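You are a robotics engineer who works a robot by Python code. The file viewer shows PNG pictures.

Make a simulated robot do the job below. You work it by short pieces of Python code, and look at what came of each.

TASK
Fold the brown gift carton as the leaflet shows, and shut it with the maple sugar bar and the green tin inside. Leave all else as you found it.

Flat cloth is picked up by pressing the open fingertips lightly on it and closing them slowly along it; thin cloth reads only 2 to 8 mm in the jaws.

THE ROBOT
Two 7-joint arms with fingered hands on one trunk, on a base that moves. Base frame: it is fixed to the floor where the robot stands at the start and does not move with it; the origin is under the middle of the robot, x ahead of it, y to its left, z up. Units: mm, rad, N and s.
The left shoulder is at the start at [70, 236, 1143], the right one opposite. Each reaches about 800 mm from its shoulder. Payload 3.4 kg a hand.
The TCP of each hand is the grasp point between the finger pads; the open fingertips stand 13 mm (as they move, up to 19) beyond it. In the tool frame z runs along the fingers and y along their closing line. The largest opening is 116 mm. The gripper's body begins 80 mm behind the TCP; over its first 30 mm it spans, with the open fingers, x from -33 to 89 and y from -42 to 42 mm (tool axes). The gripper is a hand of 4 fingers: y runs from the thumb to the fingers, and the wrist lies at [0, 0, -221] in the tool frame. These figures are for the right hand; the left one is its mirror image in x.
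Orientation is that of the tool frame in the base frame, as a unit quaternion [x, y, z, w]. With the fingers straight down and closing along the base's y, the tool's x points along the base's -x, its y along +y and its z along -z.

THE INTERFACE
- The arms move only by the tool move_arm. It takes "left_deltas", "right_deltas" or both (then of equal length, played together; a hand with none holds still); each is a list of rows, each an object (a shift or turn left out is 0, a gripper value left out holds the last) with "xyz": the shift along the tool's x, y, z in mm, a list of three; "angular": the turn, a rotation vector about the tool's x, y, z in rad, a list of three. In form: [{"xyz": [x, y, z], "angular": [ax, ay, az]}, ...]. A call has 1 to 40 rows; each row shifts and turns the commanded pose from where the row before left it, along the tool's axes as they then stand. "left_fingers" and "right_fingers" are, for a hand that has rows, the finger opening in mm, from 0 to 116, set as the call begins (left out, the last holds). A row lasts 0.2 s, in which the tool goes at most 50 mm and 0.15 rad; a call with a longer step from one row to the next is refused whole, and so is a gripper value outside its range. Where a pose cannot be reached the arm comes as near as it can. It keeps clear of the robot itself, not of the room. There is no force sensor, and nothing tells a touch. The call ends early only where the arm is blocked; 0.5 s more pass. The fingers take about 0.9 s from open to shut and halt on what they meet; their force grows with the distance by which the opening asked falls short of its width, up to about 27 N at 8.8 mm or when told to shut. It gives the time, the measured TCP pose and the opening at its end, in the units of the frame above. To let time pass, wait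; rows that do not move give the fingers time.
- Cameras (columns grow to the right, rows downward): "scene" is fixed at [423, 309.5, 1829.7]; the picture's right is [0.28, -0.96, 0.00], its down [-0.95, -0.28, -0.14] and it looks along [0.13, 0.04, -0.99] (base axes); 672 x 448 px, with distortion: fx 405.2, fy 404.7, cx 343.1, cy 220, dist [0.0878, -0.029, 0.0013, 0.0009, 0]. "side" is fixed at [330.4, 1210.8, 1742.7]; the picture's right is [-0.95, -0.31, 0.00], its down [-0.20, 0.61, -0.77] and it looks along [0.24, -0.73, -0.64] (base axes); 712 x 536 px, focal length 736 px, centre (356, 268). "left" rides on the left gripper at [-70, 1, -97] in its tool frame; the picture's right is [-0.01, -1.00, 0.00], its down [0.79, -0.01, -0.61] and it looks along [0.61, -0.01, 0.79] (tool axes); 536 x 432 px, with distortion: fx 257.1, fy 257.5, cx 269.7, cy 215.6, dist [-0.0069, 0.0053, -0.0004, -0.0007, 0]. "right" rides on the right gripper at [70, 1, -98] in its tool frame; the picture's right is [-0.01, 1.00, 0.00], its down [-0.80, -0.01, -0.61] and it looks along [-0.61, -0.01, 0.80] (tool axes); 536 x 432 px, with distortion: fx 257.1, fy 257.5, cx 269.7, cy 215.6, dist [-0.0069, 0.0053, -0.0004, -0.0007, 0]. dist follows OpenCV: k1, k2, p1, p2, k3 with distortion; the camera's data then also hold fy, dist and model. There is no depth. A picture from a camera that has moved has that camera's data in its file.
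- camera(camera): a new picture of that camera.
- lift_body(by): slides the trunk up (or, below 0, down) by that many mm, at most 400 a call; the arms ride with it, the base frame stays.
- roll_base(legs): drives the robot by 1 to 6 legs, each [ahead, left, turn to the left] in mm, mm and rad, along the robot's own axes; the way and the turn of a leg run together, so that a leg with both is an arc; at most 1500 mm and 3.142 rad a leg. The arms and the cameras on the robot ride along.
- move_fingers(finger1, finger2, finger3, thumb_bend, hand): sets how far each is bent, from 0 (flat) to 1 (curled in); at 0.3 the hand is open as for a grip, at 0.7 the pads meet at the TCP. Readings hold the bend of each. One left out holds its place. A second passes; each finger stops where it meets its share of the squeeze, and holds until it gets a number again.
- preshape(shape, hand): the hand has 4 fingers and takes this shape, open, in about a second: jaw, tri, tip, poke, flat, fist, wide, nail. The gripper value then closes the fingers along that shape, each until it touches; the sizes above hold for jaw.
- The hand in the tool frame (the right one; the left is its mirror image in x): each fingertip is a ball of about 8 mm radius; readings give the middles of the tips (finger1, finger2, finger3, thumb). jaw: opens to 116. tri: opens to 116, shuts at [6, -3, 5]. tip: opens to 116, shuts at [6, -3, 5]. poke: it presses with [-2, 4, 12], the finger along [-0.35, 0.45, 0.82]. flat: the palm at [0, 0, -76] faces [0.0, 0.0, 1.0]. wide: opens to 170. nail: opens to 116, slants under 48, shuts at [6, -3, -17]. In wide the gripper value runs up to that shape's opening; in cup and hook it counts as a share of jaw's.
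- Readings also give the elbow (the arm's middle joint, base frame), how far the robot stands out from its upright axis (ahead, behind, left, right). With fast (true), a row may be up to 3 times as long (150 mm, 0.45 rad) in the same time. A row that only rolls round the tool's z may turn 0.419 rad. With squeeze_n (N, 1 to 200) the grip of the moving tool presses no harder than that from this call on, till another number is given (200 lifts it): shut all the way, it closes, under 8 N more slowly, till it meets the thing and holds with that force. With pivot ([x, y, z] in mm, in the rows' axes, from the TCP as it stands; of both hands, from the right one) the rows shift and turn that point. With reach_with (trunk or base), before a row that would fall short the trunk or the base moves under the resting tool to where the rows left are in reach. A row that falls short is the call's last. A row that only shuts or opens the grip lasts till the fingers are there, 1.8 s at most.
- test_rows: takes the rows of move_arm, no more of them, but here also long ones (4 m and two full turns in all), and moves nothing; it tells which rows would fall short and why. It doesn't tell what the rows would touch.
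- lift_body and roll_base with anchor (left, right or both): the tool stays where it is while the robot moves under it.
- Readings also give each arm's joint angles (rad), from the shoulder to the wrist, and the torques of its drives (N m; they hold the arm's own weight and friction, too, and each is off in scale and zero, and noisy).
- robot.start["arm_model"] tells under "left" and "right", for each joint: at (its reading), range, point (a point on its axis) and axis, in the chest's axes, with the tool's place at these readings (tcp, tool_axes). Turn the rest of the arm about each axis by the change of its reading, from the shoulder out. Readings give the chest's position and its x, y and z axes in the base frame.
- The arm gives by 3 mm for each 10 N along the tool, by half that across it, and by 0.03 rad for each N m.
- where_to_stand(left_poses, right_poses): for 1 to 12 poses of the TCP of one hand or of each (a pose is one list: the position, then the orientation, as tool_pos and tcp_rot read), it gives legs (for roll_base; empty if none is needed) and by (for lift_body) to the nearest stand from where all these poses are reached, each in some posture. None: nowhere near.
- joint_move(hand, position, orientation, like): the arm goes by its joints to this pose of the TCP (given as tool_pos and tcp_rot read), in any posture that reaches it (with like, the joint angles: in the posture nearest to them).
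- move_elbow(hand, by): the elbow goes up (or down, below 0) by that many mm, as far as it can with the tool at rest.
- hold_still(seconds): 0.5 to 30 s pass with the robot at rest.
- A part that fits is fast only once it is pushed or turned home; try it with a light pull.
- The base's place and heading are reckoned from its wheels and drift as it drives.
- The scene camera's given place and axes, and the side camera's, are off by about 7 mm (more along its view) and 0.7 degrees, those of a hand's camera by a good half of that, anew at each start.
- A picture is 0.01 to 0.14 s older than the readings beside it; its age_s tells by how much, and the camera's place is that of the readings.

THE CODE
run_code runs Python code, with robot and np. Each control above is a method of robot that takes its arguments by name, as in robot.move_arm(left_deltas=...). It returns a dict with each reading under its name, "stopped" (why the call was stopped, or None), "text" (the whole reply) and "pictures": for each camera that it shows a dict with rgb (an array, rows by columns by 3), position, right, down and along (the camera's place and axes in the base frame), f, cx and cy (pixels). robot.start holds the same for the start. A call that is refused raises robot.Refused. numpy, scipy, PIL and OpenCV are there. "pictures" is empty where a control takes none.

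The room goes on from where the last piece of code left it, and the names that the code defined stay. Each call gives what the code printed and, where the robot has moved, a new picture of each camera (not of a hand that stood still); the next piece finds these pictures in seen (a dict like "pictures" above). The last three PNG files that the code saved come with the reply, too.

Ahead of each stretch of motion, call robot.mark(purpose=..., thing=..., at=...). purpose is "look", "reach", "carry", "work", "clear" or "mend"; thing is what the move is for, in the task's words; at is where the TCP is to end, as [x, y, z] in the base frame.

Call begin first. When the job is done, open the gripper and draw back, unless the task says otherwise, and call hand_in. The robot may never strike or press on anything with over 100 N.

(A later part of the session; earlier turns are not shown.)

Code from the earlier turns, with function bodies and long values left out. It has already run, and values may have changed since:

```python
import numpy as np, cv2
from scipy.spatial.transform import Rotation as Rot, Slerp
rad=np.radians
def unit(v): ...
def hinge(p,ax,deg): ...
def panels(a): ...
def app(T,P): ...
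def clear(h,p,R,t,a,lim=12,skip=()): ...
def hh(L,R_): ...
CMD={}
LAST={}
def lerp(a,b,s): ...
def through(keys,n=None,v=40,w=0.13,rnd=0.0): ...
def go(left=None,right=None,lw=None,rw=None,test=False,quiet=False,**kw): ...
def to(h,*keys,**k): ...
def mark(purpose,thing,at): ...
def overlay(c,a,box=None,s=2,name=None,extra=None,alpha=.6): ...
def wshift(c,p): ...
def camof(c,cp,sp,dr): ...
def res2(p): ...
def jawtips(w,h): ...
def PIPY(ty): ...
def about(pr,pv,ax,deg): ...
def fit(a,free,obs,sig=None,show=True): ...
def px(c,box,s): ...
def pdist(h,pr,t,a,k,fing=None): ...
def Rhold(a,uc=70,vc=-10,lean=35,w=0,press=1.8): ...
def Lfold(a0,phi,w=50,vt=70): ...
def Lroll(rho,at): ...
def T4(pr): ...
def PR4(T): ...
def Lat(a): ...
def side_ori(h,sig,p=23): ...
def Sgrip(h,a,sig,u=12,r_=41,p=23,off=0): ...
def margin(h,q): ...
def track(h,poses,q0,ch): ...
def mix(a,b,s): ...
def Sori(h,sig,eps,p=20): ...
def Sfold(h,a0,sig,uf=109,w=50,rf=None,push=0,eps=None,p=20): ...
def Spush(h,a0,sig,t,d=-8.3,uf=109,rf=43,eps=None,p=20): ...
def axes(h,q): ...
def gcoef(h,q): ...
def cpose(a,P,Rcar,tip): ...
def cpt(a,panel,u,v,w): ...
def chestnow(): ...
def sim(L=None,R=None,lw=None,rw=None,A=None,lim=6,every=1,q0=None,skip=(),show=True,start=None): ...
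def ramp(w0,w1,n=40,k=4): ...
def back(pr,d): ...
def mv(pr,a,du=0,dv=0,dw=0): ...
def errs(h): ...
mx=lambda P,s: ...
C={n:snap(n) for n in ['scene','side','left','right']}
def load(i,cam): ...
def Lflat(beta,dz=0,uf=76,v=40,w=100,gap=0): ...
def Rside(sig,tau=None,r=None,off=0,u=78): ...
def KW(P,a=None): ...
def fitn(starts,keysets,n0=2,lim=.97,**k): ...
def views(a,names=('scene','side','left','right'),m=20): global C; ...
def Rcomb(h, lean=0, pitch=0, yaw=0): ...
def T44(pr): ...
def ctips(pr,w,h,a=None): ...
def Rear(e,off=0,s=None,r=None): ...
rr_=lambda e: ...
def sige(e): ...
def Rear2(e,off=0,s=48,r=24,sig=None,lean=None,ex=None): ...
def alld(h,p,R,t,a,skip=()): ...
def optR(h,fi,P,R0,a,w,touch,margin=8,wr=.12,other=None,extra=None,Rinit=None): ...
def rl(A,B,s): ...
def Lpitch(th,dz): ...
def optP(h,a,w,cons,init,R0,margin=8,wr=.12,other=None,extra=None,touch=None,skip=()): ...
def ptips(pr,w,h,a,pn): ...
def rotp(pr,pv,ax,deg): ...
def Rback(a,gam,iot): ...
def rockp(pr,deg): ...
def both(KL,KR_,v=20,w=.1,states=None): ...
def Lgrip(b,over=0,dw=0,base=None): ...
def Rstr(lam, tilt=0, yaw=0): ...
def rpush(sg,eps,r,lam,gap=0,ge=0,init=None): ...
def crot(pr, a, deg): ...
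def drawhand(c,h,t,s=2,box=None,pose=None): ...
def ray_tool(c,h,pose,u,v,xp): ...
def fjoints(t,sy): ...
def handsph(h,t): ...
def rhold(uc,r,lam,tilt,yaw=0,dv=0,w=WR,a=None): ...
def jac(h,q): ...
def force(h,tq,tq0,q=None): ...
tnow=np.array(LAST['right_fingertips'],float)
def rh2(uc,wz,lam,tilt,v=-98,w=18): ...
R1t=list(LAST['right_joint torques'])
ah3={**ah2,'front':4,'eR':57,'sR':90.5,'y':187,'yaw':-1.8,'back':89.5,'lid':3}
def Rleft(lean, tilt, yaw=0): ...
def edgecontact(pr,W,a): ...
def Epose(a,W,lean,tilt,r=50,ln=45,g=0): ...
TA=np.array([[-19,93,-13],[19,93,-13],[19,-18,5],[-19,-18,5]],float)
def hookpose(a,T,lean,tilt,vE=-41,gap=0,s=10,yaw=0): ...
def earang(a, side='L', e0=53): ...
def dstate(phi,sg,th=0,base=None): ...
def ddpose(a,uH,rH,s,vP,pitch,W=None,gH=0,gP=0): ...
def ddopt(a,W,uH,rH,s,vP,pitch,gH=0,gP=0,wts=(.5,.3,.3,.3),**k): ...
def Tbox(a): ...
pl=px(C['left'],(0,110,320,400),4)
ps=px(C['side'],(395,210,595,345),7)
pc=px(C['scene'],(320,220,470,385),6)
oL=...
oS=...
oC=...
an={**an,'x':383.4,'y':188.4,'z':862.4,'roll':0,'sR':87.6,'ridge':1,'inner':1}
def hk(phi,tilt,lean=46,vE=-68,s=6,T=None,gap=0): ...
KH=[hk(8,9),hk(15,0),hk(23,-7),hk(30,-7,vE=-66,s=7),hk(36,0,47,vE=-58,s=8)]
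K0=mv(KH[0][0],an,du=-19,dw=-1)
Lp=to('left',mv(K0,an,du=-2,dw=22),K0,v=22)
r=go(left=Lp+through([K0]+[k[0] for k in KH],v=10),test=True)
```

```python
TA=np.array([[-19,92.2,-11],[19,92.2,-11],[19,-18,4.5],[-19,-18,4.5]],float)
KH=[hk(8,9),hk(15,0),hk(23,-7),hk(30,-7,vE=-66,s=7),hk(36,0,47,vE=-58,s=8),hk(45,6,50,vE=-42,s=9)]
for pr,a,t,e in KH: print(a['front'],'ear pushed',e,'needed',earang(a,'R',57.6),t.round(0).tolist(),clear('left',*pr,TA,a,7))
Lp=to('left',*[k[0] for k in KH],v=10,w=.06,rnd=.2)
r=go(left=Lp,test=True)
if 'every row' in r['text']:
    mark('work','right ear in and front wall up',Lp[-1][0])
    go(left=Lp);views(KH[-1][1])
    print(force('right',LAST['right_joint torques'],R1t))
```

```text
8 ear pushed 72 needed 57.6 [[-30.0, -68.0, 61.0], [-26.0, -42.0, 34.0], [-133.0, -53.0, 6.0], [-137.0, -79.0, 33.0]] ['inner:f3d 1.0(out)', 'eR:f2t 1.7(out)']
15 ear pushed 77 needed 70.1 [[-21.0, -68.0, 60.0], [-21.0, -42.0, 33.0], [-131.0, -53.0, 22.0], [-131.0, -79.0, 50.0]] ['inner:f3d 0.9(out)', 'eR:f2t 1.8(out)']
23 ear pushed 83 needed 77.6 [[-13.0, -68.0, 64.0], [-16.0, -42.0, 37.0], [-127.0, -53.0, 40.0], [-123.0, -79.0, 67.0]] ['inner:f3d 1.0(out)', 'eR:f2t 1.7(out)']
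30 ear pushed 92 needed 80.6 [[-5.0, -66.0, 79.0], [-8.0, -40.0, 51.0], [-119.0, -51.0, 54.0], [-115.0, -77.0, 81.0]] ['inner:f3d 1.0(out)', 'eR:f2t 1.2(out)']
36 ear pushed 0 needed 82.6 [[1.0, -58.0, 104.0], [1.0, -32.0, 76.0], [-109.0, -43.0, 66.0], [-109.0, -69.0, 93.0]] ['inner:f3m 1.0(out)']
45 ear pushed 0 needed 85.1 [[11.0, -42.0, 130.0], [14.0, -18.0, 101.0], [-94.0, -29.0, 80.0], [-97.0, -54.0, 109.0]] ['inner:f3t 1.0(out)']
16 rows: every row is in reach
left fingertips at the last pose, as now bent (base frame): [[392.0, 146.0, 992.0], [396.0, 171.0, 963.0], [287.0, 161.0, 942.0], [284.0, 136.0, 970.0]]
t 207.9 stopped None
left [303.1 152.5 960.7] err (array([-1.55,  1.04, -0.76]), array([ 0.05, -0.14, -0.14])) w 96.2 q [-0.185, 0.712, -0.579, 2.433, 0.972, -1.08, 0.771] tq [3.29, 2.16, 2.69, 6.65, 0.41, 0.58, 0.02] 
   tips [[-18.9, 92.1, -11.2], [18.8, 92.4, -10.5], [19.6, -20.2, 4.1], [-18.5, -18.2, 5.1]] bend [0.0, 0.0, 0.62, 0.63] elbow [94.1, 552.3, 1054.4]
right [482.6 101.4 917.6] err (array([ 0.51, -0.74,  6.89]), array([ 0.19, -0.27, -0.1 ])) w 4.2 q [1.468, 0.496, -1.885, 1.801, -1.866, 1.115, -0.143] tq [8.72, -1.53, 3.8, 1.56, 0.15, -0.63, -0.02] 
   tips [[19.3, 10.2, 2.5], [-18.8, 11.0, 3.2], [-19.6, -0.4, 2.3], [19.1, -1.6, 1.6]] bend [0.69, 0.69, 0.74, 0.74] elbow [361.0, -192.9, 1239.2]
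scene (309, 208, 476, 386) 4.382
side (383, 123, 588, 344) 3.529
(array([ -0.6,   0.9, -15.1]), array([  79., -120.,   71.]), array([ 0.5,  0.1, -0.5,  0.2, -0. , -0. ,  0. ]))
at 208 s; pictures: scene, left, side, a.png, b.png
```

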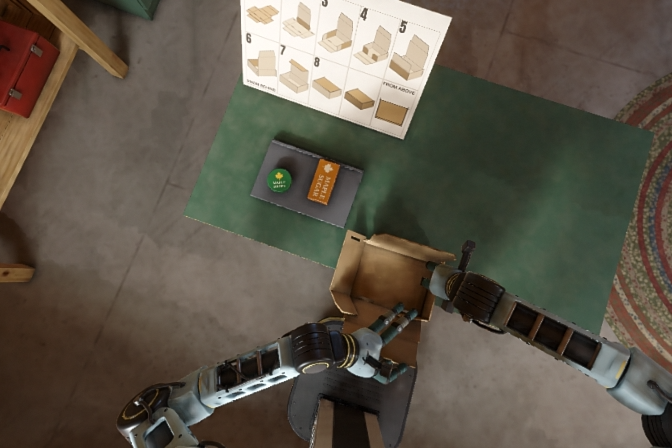

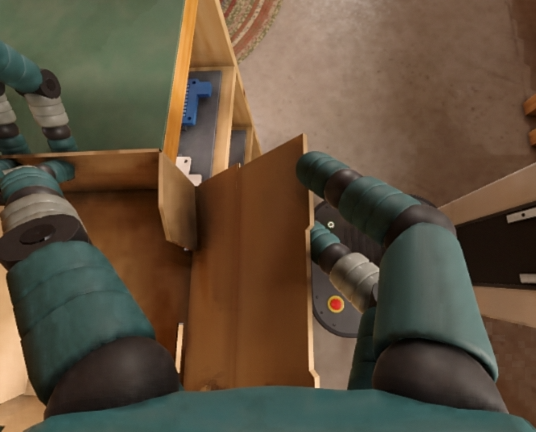

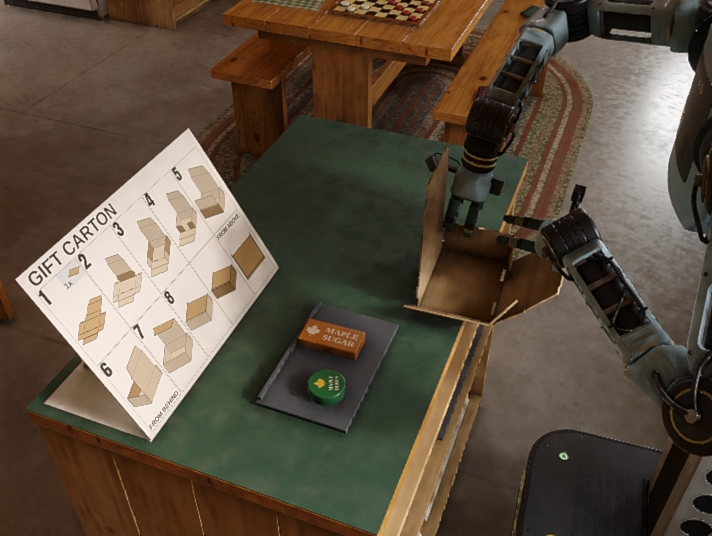

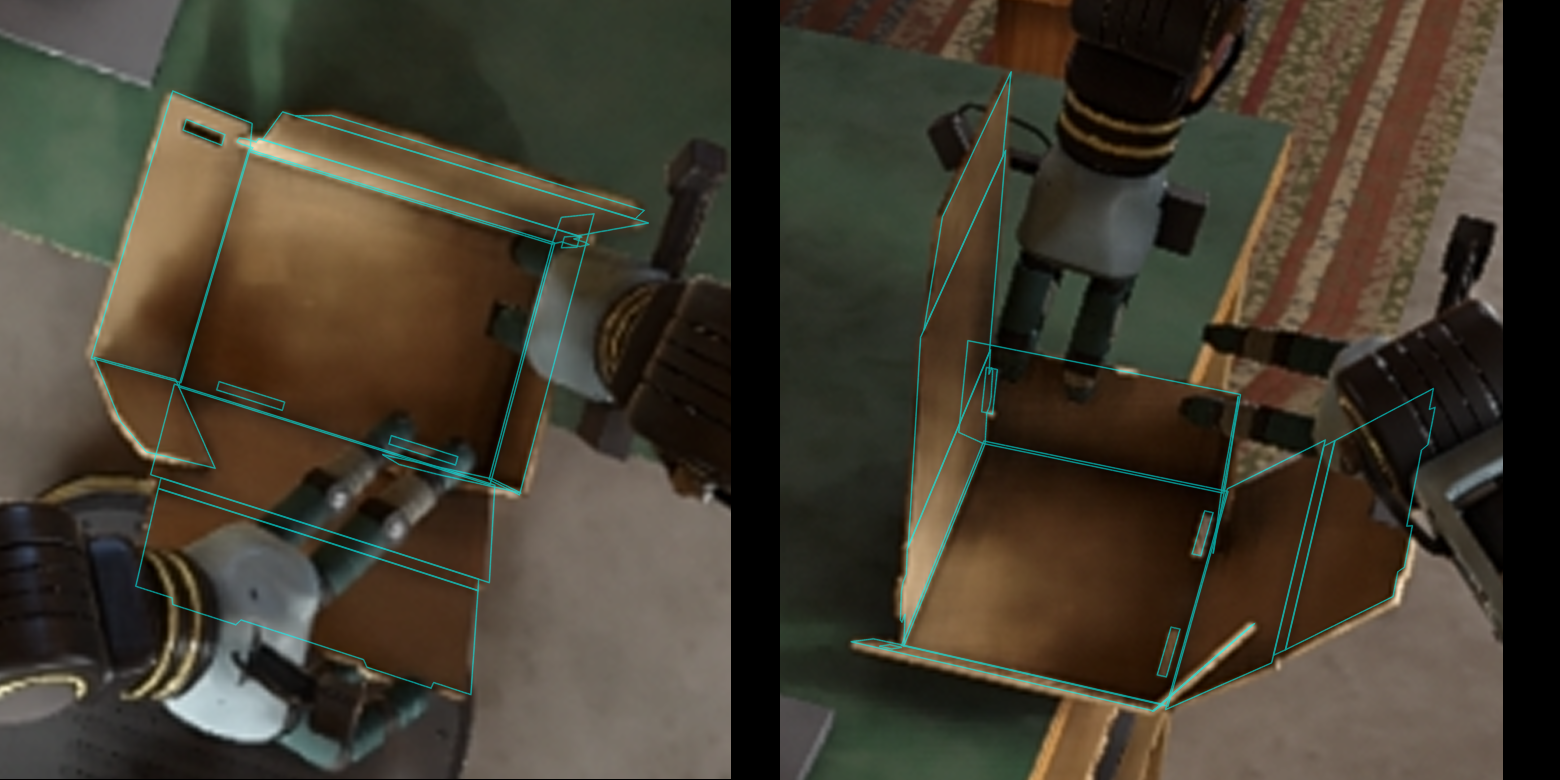

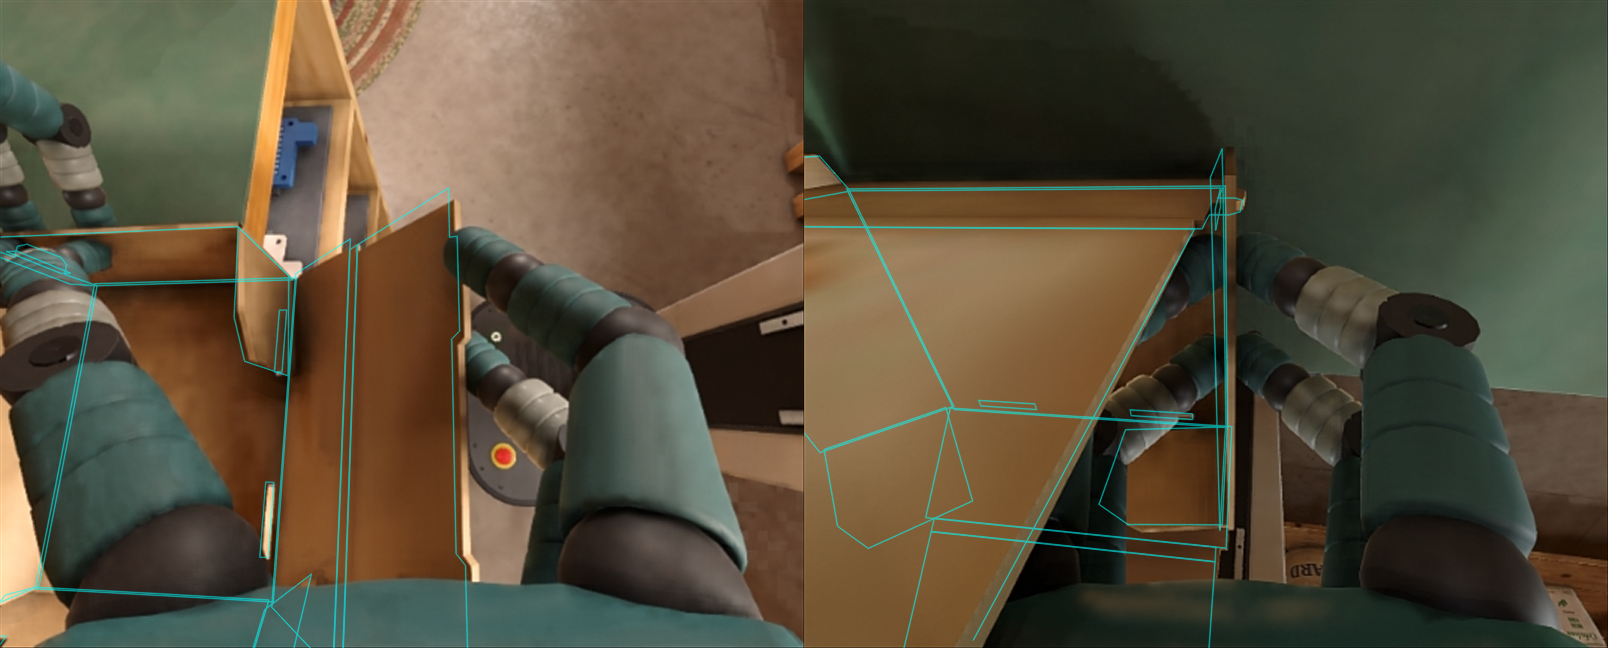

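```python
KJ=[hk(57,12,54,vE=-18,s=9),hk(70,18,58,vE=12,s=9),hk(56,16,62,vE=44,s=9),hk(39,13,66,vE=68,s=8)]
for pr,a,t,e in KJ: print(a['front'],a['eL'],t.round(0).tolist(),clear('left',*pr,TA,a,12),hh((*pr,TA),(*CMD['right'],tnow)))
KO=mv(KJ[-1][0],an,du=-7,dv=36,dw=-4)
Lp=to('left',*[k[0] for k in KJ],KO,v=20,w=.1,rnd=.3)
sim(L=[k[0] for k in KJ]+[KO],lw=TA,rw=tnow,A=[k[1] for k in KJ]+[{**KJ[-1][1],'front':30}],lim=12)
r=go(left=Lp,test=True)
```

```text
57 63.0 [[26.0, -18.0, 157.0], [32.0, 4.0, 127.0], [-74.0, -8.0, 95.0], [-80.0, -31.0, 125.0]] ['inner:f3t 1.0(out)'] (40.1, 'f1t', 'body')
70 74.5 [[43.0, 12.0, 178.0], [53.0, 32.0, 147.0], [-49.0, 19.0, 105.0], [-59.0, -1.0, 136.0]] ['inner:f3t 1.0(out)'] (60.9, 'f1t', 'body')
56 62.0 [[20.0, 44.0, 162.0], [29.0, 62.0, 130.0], [-75.0, 48.0, 93.0], [-84.0, 30.0, 125.0]] ['inner:f3t 1.0(out)'] (97.3, 'f1t', 'body')
39 54.0 [[-4.0, 68.0, 134.0], [4.0, 83.0, 100.0], [-102.0, 69.0, 70.0], [-110.0, 54.0, 103.0]] ['inner:f3t 1.0(out)'] (127.7, 'f1t', 'body')
 0 L q[-0.2 0.8 -0.4 2.4 1.1 -1.0 0.6] ['inner:f3t 1.0(out)']
 1 L q[-0.3 0.9 -0.3 2.4 1.4 -0.9 0.3] ['inner:f3t 1.0(out)']
 2 L q[-0.6 0.8 -0.1 2.4 1.6 -0.9 0.1] ['inner:f3t 1.0(out)']
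 3 L q[-0.7 0.8 0.0 2.3 1.8 -1.0 -0.2] ['inner:f3t 1.0(out)']
 4 L q[-0.8 0.8 0.2 2.2 1.9 -1.1 -0.3] []
12 rows: every row is in reach
left fingertips at the last pose, as now bent (base frame): [[373.0, 293.0, 992.0], [381.0, 308.0, 958.0], [273.0, 296.0, 927.0], [267.0, 280.0, 961.0]]
at 208 s; pictures: scene, side
```

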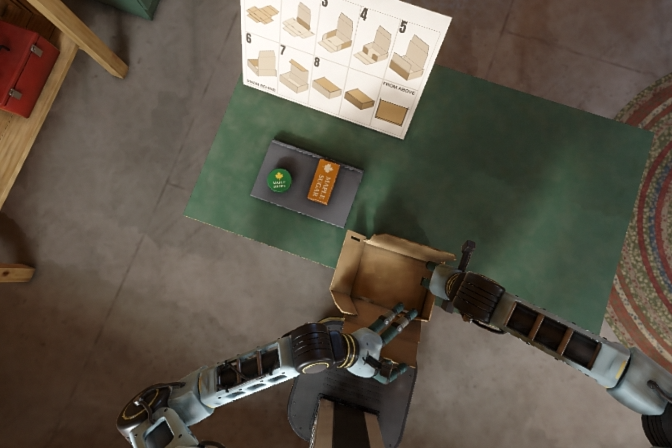

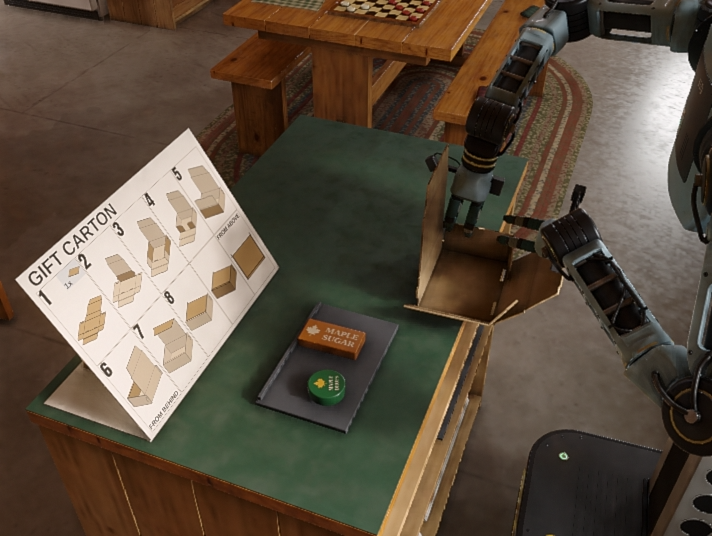

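```python
KJ=[hk(57,12,54,vE=-30,s=9),hk(71,18,58,vE=-16,s=9),hk(52,15,62,vE=20,s=9),hk(39,13,66,vE=68,s=8)]
for pr,a,t,e in KJ: print(a['front'],a['eL'],t.round(0).tolist(),clear('left',*pr,TA,a,12),hh((*pr,TA),(*CMD['right'],tnow)))
KO=mv(KJ[-1][0],an,du=-7,dv=36,dw=-4)
Lp=to('left',KJ[0][0],KJ[1][0],v=14,w=.1)+through([k[0] for k in KJ[1:]]+[KO],v=24,w=.1,rnd=.3)
r=go(left=Lp,test=True)
if 'every row' in r['text']:
    mark('work','front wall of the carton, creased',KO[0])
    go(left=Lp);an['front']=30;an['eR']=80;views(an)
    print(force('right',LAST['right_joint torques'],R1t))
```

```text
57 63.0 [[26.0, -30.0, 157.0], [32.0, -8.0, 127.0], [-74.0, -20.0, 95.0], [-80.0, -43.0, 125.0]] ['inner:f3t 1.0(out)'] (31.5, 'f1t', 'body')
71 75.0 [[45.0, -16.0, 178.0], [55.0, 4.0, 148.0], [-48.0, -9.0, 106.0], [-58.0, -29.0, 137.0]] ['inner:f3t 1.0(out)'] (33.4, 'f1t', 'body')
52 58.5 [[14.0, 20.0, 156.0], [23.0, 38.0, 124.0], [-82.0, 24.0, 88.0], [-91.0, 6.0, 120.0]] ['inner:f3t 1.0(out)'] (77.9, 'f1t', 'body')
39 54.0 [[-4.0, 68.0, 134.0], [4.0, 83.0, 100.0], [-102.0, 69.0, 70.0], [-110.0, 54.0, 103.0]] ['inner:f3t 1.0(out)'] (127.7, 'f1t', 'body')
12 rows: every row is in reach
left fingertips at the last pose, as now bent (base frame): [[373.0, 292.0, 992.0], [381.0, 308.0, 958.0], [273.0, 296.0, 927.0], [267.0, 280.0, 961.0]]
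t 211.6 stopped None
left [287.5 291.4 949.1] err (array([-1.85, -0.22, -1.6 ]), array([ 0.12,  0.01, -0.12])) w 96.2 q [-0.857, 0.951, 0.124, 2.239, 1.993, -0.934, -0.337] tq [1.67, 4.18, 3.13, 5.15, 0.59, -0.14, 0.08] 
   tips [[-18.9, 92.1, -11.2], [18.5, 93.0, -12.2], [19.1, -18.8, 5.5], [-18.5, -18.2, 5.1]] bend [0.0, 0.0, 0.63, 0.63] elbow [11.9, 607.9, 1147.3]
right [482.7 101.7 917.6] err (array([ 0.61, -0.44,  6.89]), array([-0.04, -0.14, -0.11])) w 4.4 q [1.468, 0.496, -1.885, 1.799, -1.864, 1.115, -0.143] tq [8.9, -0.9, 3.59, 1.39, 0.09, -0.39, -0.02] 
   tips [[19.3, 10.2, 2.5], [-18.8, 11.0, 3.2], [-19.6, -0.4, 2.3], [19.1, -1.6, 1.6]] bend [0.69, 0.69, 0.74, 0.75] elbow [362.0, -192.0, 1237.6]
scene (309, 208, 476, 393) 4.216
side (383, 123, 598, 344) 3.529
(array([ -0.6,  -0.5, -14.6]), array([ 123., -133.,   75.]), array([ 0.5,  0.2, -0.5,  0.2, -0. , -0.1,  0. ]))
at 212 s; pictures: scene, left, side, a.png, b.png
```

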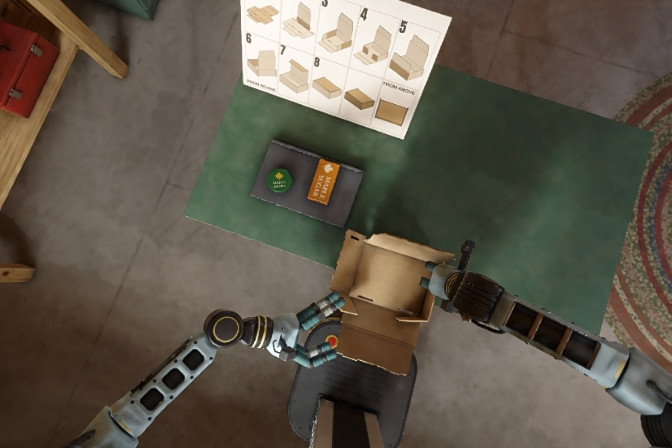

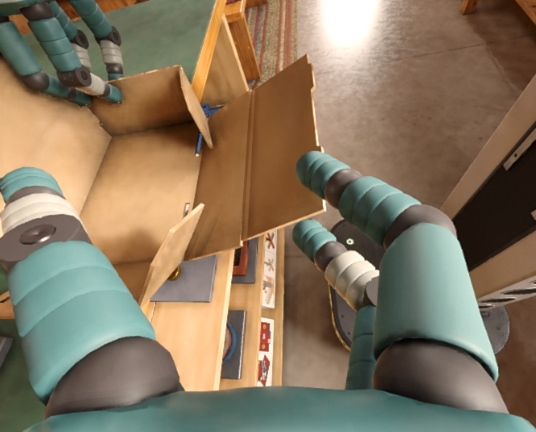

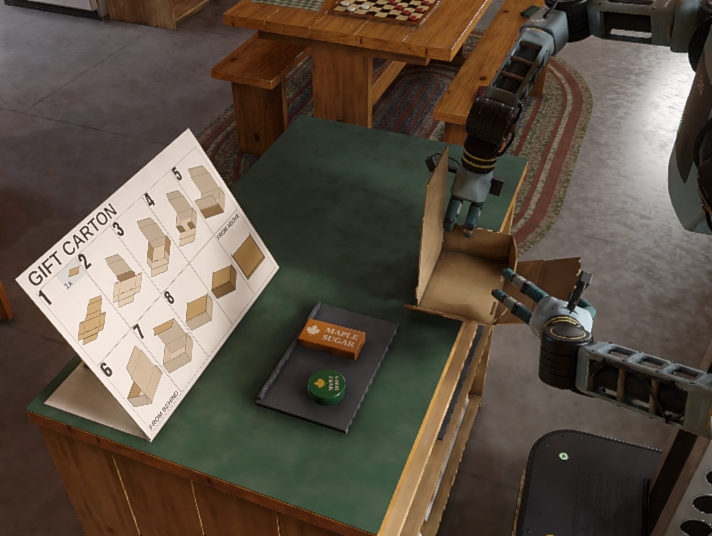

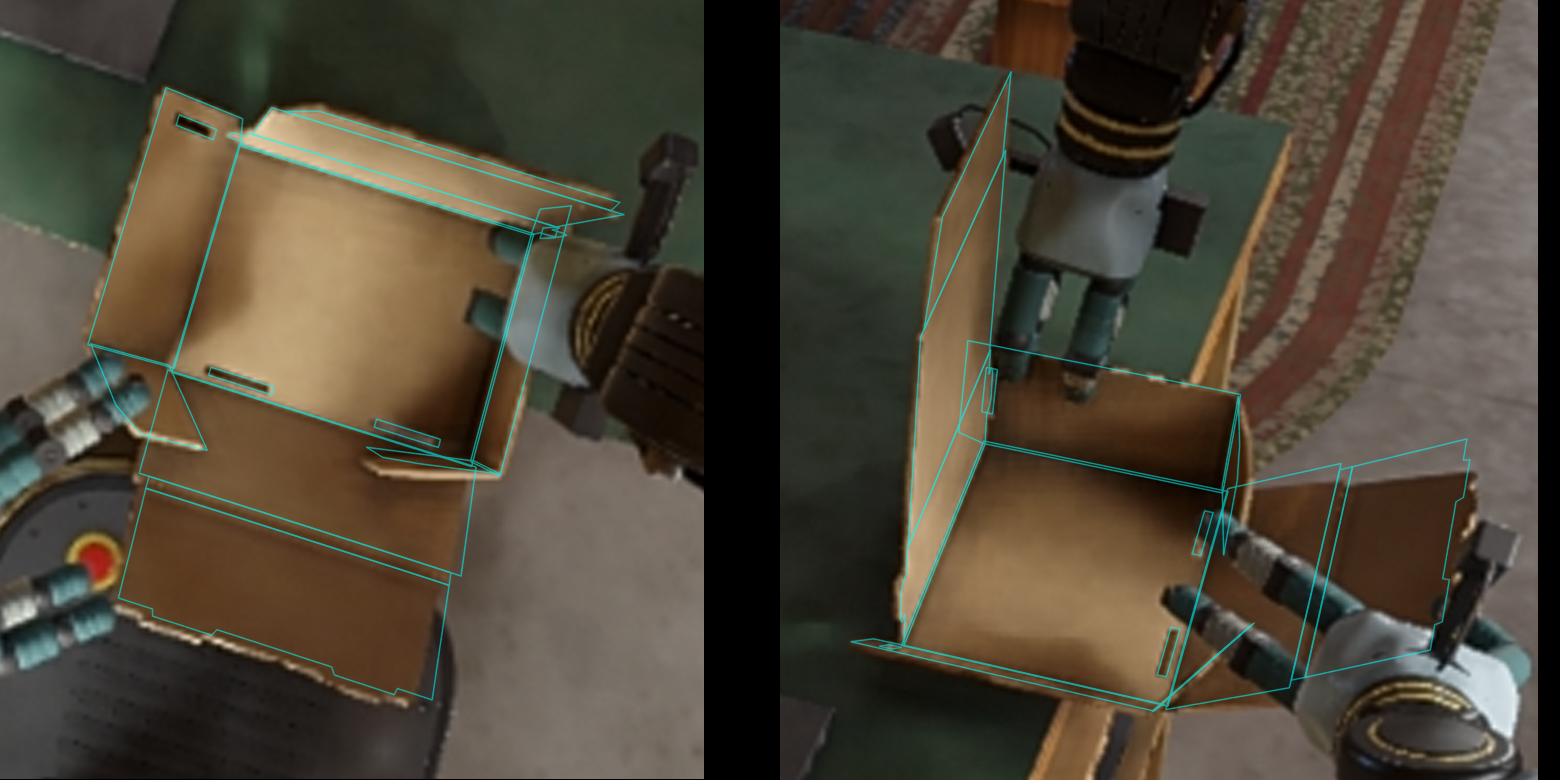

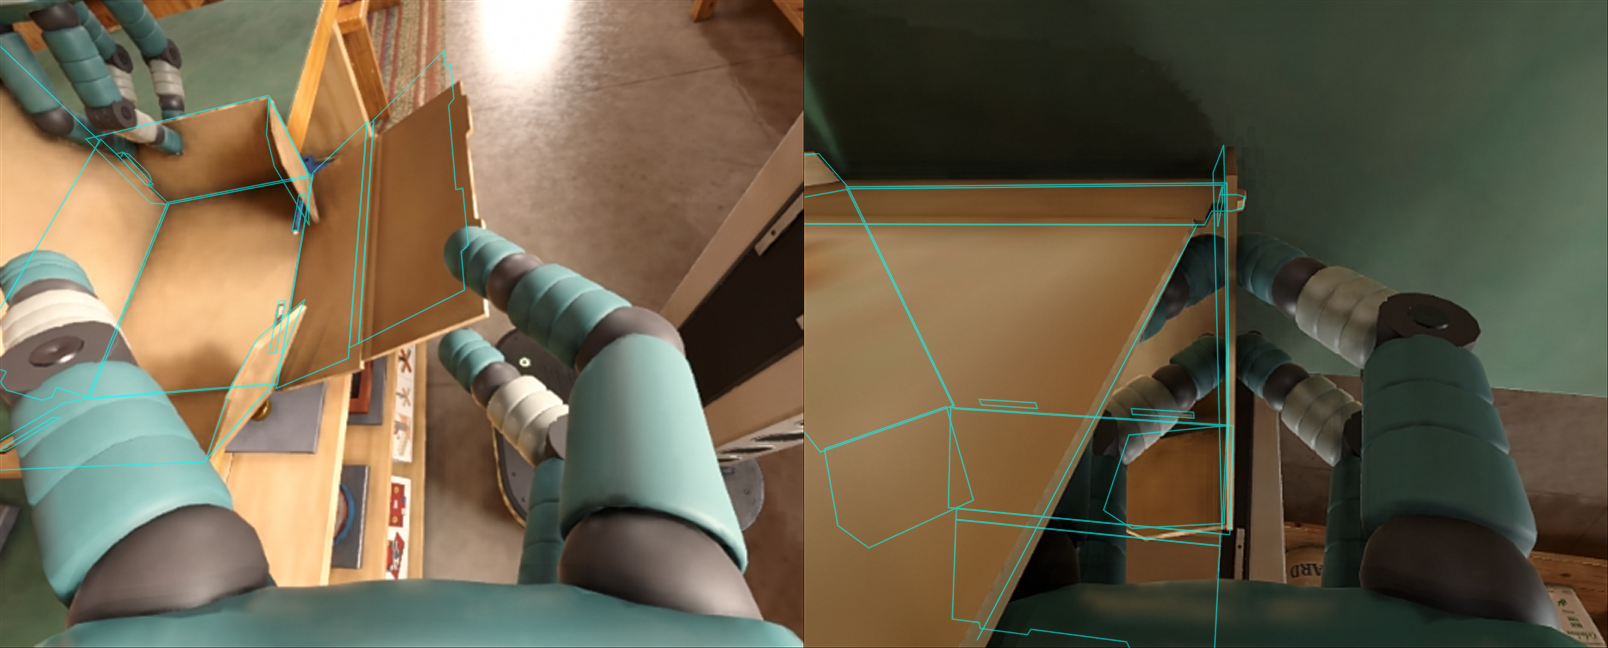

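```python
overlay(C['left'],None,(70,30,340,330),4,name='a.png');overlay(C['side'],None,(395,210,595,345),7,name='b.png');overlay(C['scene'],None,(320,220,470,385),6,name='c.png');
```

```text
at 212 s; pictures: a.png, b.png, c.png
```

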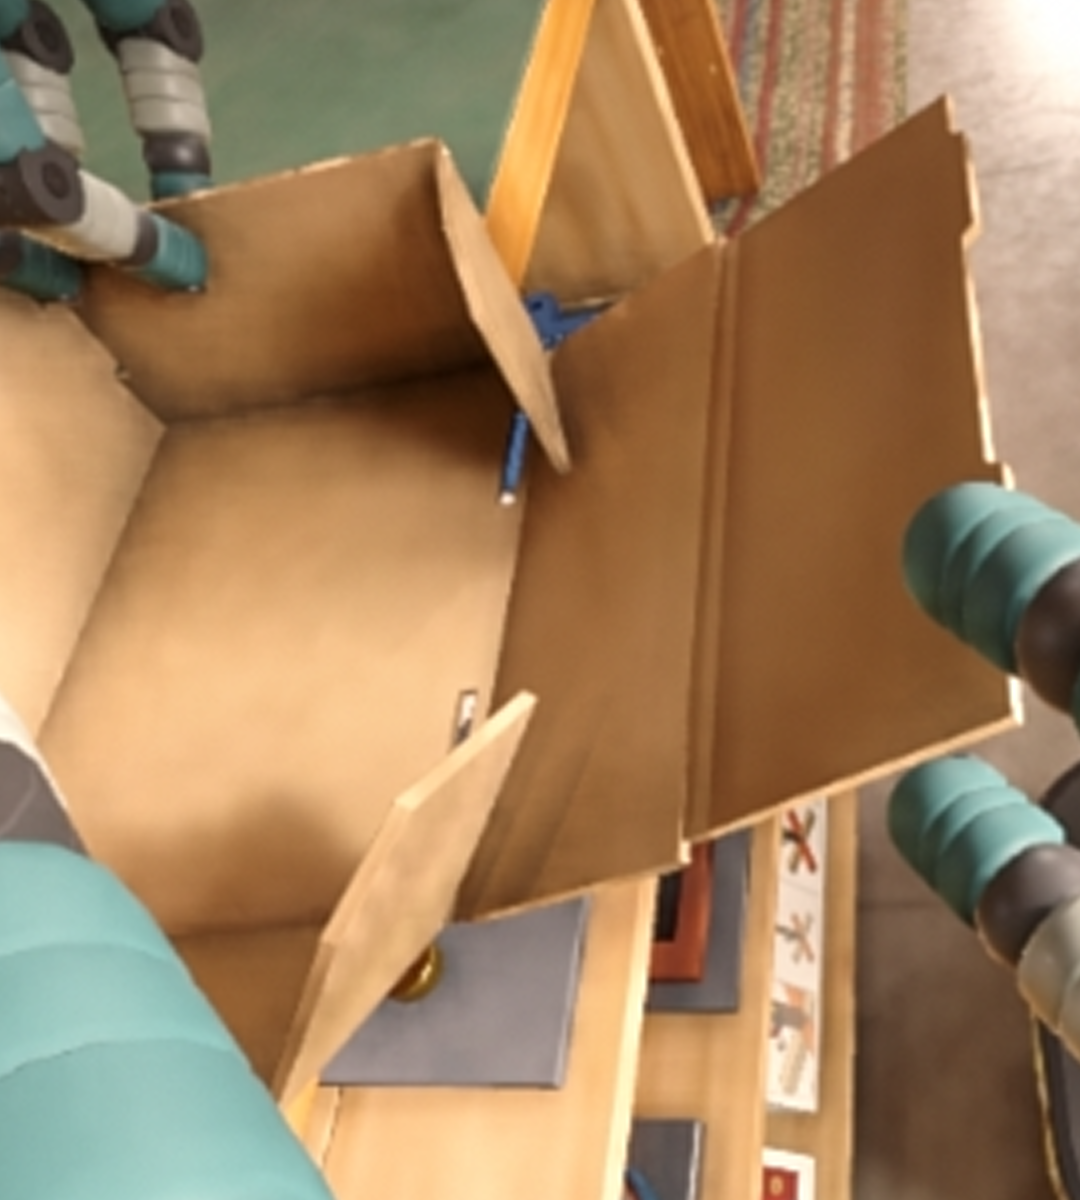

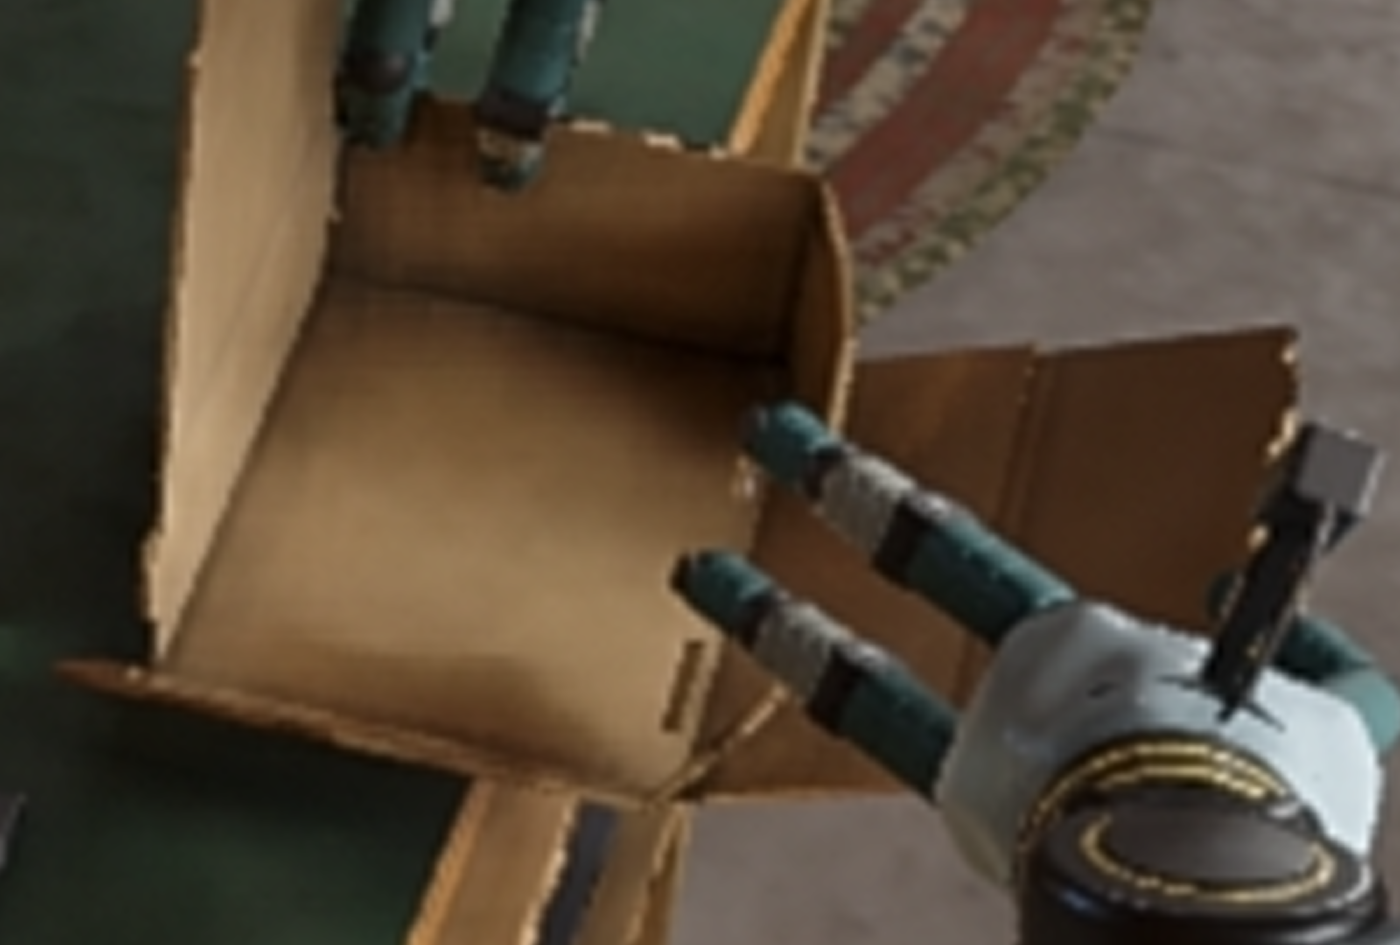

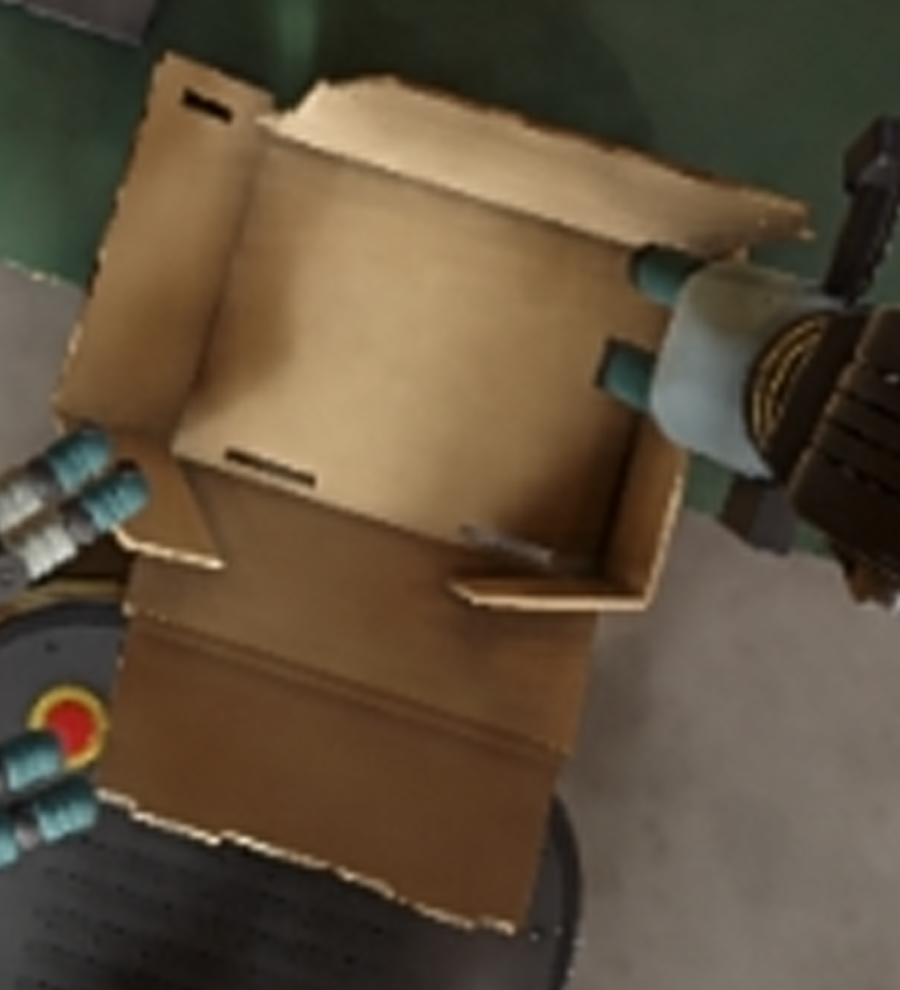

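```python
pl=px(C['left'],(70,30,340,330),4);ps=px(C['side'],(395,210,595,345),7);pc=px(C['scene'],(320,220,470,385),6)
oL=[pl(('sR',.5,-150,0),433,146),pl(('eR',-58.3,-90,-3),570,470),pl(('front',-65,-88.5,0),716,236),pl(('inner',-133,-82,0),944,96),pl(('inner',-133,82,0),1010,714),pl(('front',-65,88.5,0),679,854),pl(('base',7,-29.5,0),498,503),pl(('base',2.5,29.5,0),478,689),pl(('base',131,-85,0),163,428),pl(('eL',-58.3,90,0),524,690),pl(('eL',-58.3,137.7,0),395,803),pl(('eL',-42,148,0),321,938)]
oS=[ps('sLb',57,668),ps('inR',1290,326),ps('frR',1032,342),ps('sRf',820,177),ps('slotL',685,686),ps('lidL',194,62)]
oC=[pc('sLb',166,52),pc('sLf',54,410),pc('eL0',222,565),pc('eR0',450,584),pc('inR',522,932),pc('frR',570,757),pc('frL',126,610),pc('slotL',270,468),pc(('sL',130.5,121),207,105),pc('sRf',648,603),pc('tuckR',808,210)]
ao=fit({**an,'front':21,'eR':72,'z':862.6},['x','y','yaw','roll','back','lid','sL','sR','eL','eR','front','ridge'],oL+oS+oC,{'roll':2,'lid':3,'ridge':2,'back':1.5})
ao2=fit(ao,['x','y','z','yaw','sL','sR','front'],oL,{'z':2})
```

```text
{'x': '383.9+-0.6', 'y': '190.2+-0.7', 'yaw': '-0.9+-0.1', 'roll': '0.2+-0.2', 'back': '88.5+-1.2', 'lid': '0.7+-1.8', 'sL': '38.5+-0.4', 'sR': '86.8+-0.7', 'eL': '54.5+-0.5', 'eR': '73.8+-0.7', 'front': '21.9+-0.5', 'ridge': '1.0+-1.0'} cam shifts [ 1.1 -0.8 -2.   0.   0.  -0.2 -0.2  0.1 -0. ]
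[(('sR', 0.5, -150, 0), [-0.1, -1.1]), (('eR', -58.3, -90, -3), [0.3, 0.2]), (('front', -65, -88.5, 0), [0.3, 0.3]), (('inner', -133, -82, 0), [-0.2, -0.5]), (('inner', -133, 82, 0), [1.0, 0.2]), (('front', -65, 88.5, 0), [-0.5, 0.9]), (('base', 7, -29.5, 0), [-0.9, 0.1]), (('base', 2.5, 29.5, 0), [-0.6, -0.3]), (('base', 131, -85, 0), [0.1, 0.1]), (('eL', -58.3, 90, 0), [-0.8, 0.2]), (('eL', -58.3, 137.7, 0), [-0.0, 0.2]), (('eL', -42, 148, 0), [2.0, -3.3]), ('sLb', [-0.9, 0.7]), ('inR', [0.7, -0.3]), ('frR', [0.6, -0.2]), ('sRf', [0.7, -0.4]), ('slotL', [-0.3, 0.1]), ('lidL', [-0.4, -0.2]), ('sLb', [-0.6, -0.5]), ('sLf', [-0.3, 0.7]), ('eL0', [-0.2, -0.1]), ('eR0', [0.3, -0.6]), ('inR', [1.1, 0.1]), ('frR', [1.3, -0.8]), ('frL', [-0.4, -0.4]), ('slotL', [0.4, -0.1]), (('sL', 130.5, 121), [-0.1, 0.3]), ('sRf', [-0.6, 0.0]), ('tuckR', [0.7, 0.6])]
{'x': '385.2+-1.2', 'y': '188.9+-1.3', 'z': '860.8+-1.3', 'yaw': '-0.9+-0.1', 'sL': '38.0+-0.6', 'sR': '86.9+-0.8', 'front': '21.9+-0.3'} cam shifts [ 0.  -0.  -0.5]
[(('sR', 0.5, -150, 0), [0.0, -0.8]), (('eR', -58.3, -90, -3), [0.4, 0.3]), (('front', -65, -88.5, 0), [0.3, 0.4]), (('inner', -133, -82, 0), [-0.4, -0.2]), (('inner', -133, 82, 0), [0.6, -0.0]), (('front', -65, 88.5, 0), [-0.6, 0.5]), (('base', 7, -29.5, 0), [-0.8, 0.0]), (('base', 2.5, 29.5, 0), [-0.5, -0.5]), (('base', 131, -85, 0), [0.3, 0.0]), (('eL', -58.3, 90, 0), [-1.0, 0.2]), (('eL', -58.3, 137.7, 0), [-0.0, 0.8]), (('eL', -42, 148, 0), [2.2, -2.8])]
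at 212 s; pictures: none, as the robot has not moved
```

```python
ao={**ao,'x':384.4,'y':189.7,'z':862.3,'roll':0,'sL':38.3,'ridge':1,'inner':1}
def dstate(phi,sg,th=2,base=None):
    a={**(base or ao),'front':phi,'sL':sg,'ridge':th/2,'inner':th/2};a['eL']=earang(a,'L',54.5);a['eR']=earang(a,'R',57);return a
def show(pr,W,a,lim=5):
    print('phi %.0f sg %.0f th %.0f W %.0f'%(a['front'],a['sL'],a['ridge']+a['inner'],W),'H',(ptips(pr,W,'left',a,'sL')[0]-[0,86,0]).round(1),'P',(ptips(pr,W,'left',a,'inner')[3]*[-1,1,1]-[72,0,0]).round(1),'z',(Tbox(a)[:3,:3].T@pr[1][:,2]).round(2),clear('left',*pr,W,a,lim))
def DD(phi,sg,th,W,uH,rH,s,vP,pitch,gH=0,gP=0,base=None,wH=4,**k):
    a=dstate(phi,sg,th,base);pr,_,_=ddpose(a,uH,rH,s,vP,pitch,W,gH,gP);wts=k.pop('wts',(.4,.5,.5,.3))
    cons=[(0,'sL',np.array([uH,86+rH,-11-gH]),np.array([wts[0],wts[1],wH])),(3,'inner',np.array([-72-s,vP,-11-gP]),np.array([wts[2],wts[3],4]))]
    pr=optP('left',a,W,cons,pr,Tbox(a)[:3,:3].T@pr[1],margin=6,**k);show(pr,W,a);return pr,a,W
A0=DD(22,38.3,2,116,8,57,42,68,0,gH=7,gP=8)
A1=DD(22,38.3,2,116,8,57,42,68,0,gH=5,gP=0)
A2=DD(33,38.3,2,116,12,57,41,66,3,gH=3,gP=-1)
A3=DD(45,40,2,116,16,57,40,64,6,gH=0,gP=-1.5)
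Apre=back(A0[0],36);Apre=mv(Apre,ao,dw=-2)
k1=lerp(CMD['left'],Apre,.35);k1=(KW([-78,150,72],ao),k1[1])
Lp=to('left',k1,Apre,A0[0],v=30,rnd=.5)
Tm=[TA+(jawtips(116,'left')-TA)*min(1,(i+2)/4) for i in range(40)]
sim(L=Lp,lw=Tm,rw=tnow,A=ao,lim=12);go(left=Lp+through([A0[0],A1[0],A2[0],A3[0]]),test=True);
```

```text
phi 22 sg 38 th 2 W 116 H [  3.4  55.7 -18. ] P [ 39.2  72.8 -19. ] z [ 0.5 -0.9 -0. ] []
phi 22 sg 38 th 2 W 116 H [  5.   56.2 -16. ] P [ 40.1  71.2 -11. ] z [ 0.5 -0.9 -0.1] ['inner:f4t 1.0(out)']
phi 33 sg 38 th 2 W 116 H [ 10.2  56.5 -14. ] P [ 39.6  68.9 -10. ] z [ 0.5 -0.8 -0.1] ['sL:f1t 4.0(out)', 'inner:f4t -0.0(out)']
phi 45 sg 40 th 2 W 116 H [ 17.4  57.7 -11. ] P [39.8 65.4 -9.5] z [ 0.5 -0.8 -0.2] ['sL:f1t 1.0(out)', 'inner:f4t -0.5(out)']
 0 L q[-0.8 0.9 0.1 2.2 2.0 -1.0 -0.4] []
 1 L q[-0.8 0.8 0.2 2.1 2.1 -1.0 -0.5] []
 2 L q[-0.8 0.8 0.2 2.0 2.2 -1.1 -0.5] []
 3 L q[-0.8 0.7 0.1 1.9 2.3 -1.1 -0.6] []
 4 L q[-0.8 0.6 0.1 1.8 2.3 -1.1 -0.6] []
 5 L q[-0.7 0.5 0.0 1.7 2.3 -1.1 -0.7] []
 6 L q[-0.7 0.5 -0.0 1.6 2.3 -1.1 -0.6] ['inner:f4t 11.6(out)']
 7 L q[-0.7 0.4 -0.0 1.7 2.3 -1.1 -0.6] ['sL:f1t 8.0(out)', 'eL:f1t 8.2(out)', 'inner:f4t 8.9(out)']
12 rows: every row is in reach
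left fingertips at the last pose, as now bent (base frame): [[415.0, 353.0, 885.0], [401.0, 355.0, 850.0], [321.0, 281.0, 883.0], [337.0, 282.0, 918.0]]
at 212 s; pictures: scene, side
```

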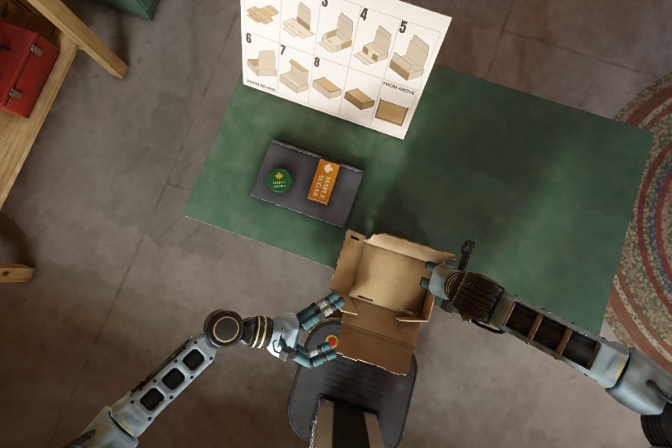

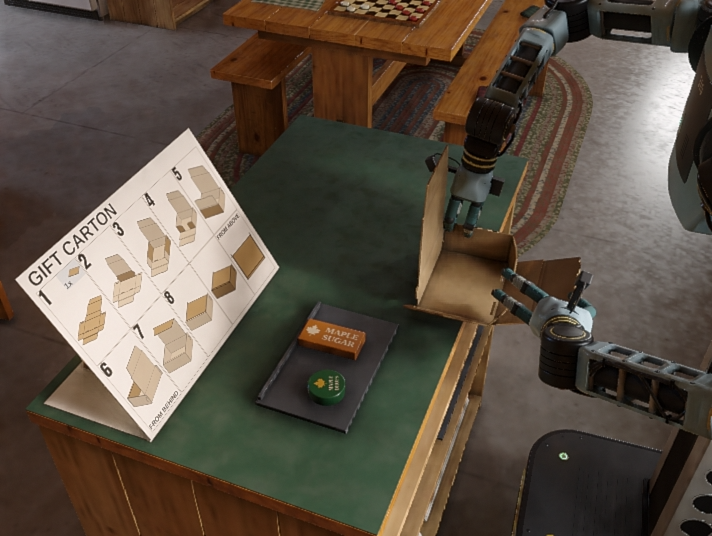

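```python
mark('reach','left side wall and front wall of the carton',A0[0][0])
go(left=Lp,lw=116);views(ao)
L1t=list(LAST['left_joint torques'])
```

```text
t 213.9 stopped None
left [327.  300.9 867.6] err (array([-2.54, -0.54,  1.64]), array([ 0.03,  0.03, -0.1 ])) w 116.1 q [-0.675, 0.457, -0.033, 1.679, 2.325, -1.059, -0.641] tq [0.42, 2.83, 1.63, 5.36, 0.53, -0.7, 0.04] 
   tips [[-19.7, 65.9, 4.9], [18.5, 66.4, 5.3], [18.3, -66.2, 5.0], [-18.5, -67.0, 4.6]] bend [0.3, 0.29, 0.3, 0.27] elbow [-19.7, 504.8, 1063.0]
right [482.7 101.6 917.5] err (array([ 0.61, -0.54,  6.79]), array([-0.04, -0.14, -0.11])) w 4.4 q [1.47, 0.496, -1.883, 1.799, -1.864, 1.115, -0.145] tq [8.73, -1.08, 3.54, 1.14, 0.11, -0.29, 0.02] 
   tips [[19.3, 10.2, 2.5], [-18.8, 11.0, 3.2], [-19.6, -0.4, 2.3], [19.1, -1.6, 1.6]] bend [0.69, 0.69, 0.74, 0.75] elbow [362.0, -192.0, 1237.6]
scene (308, 208, 476, 395) 4.171
side (382, 123, 600, 345) 3.514
at 214 s; pictures: scene, left, side, a.png, b.png
```

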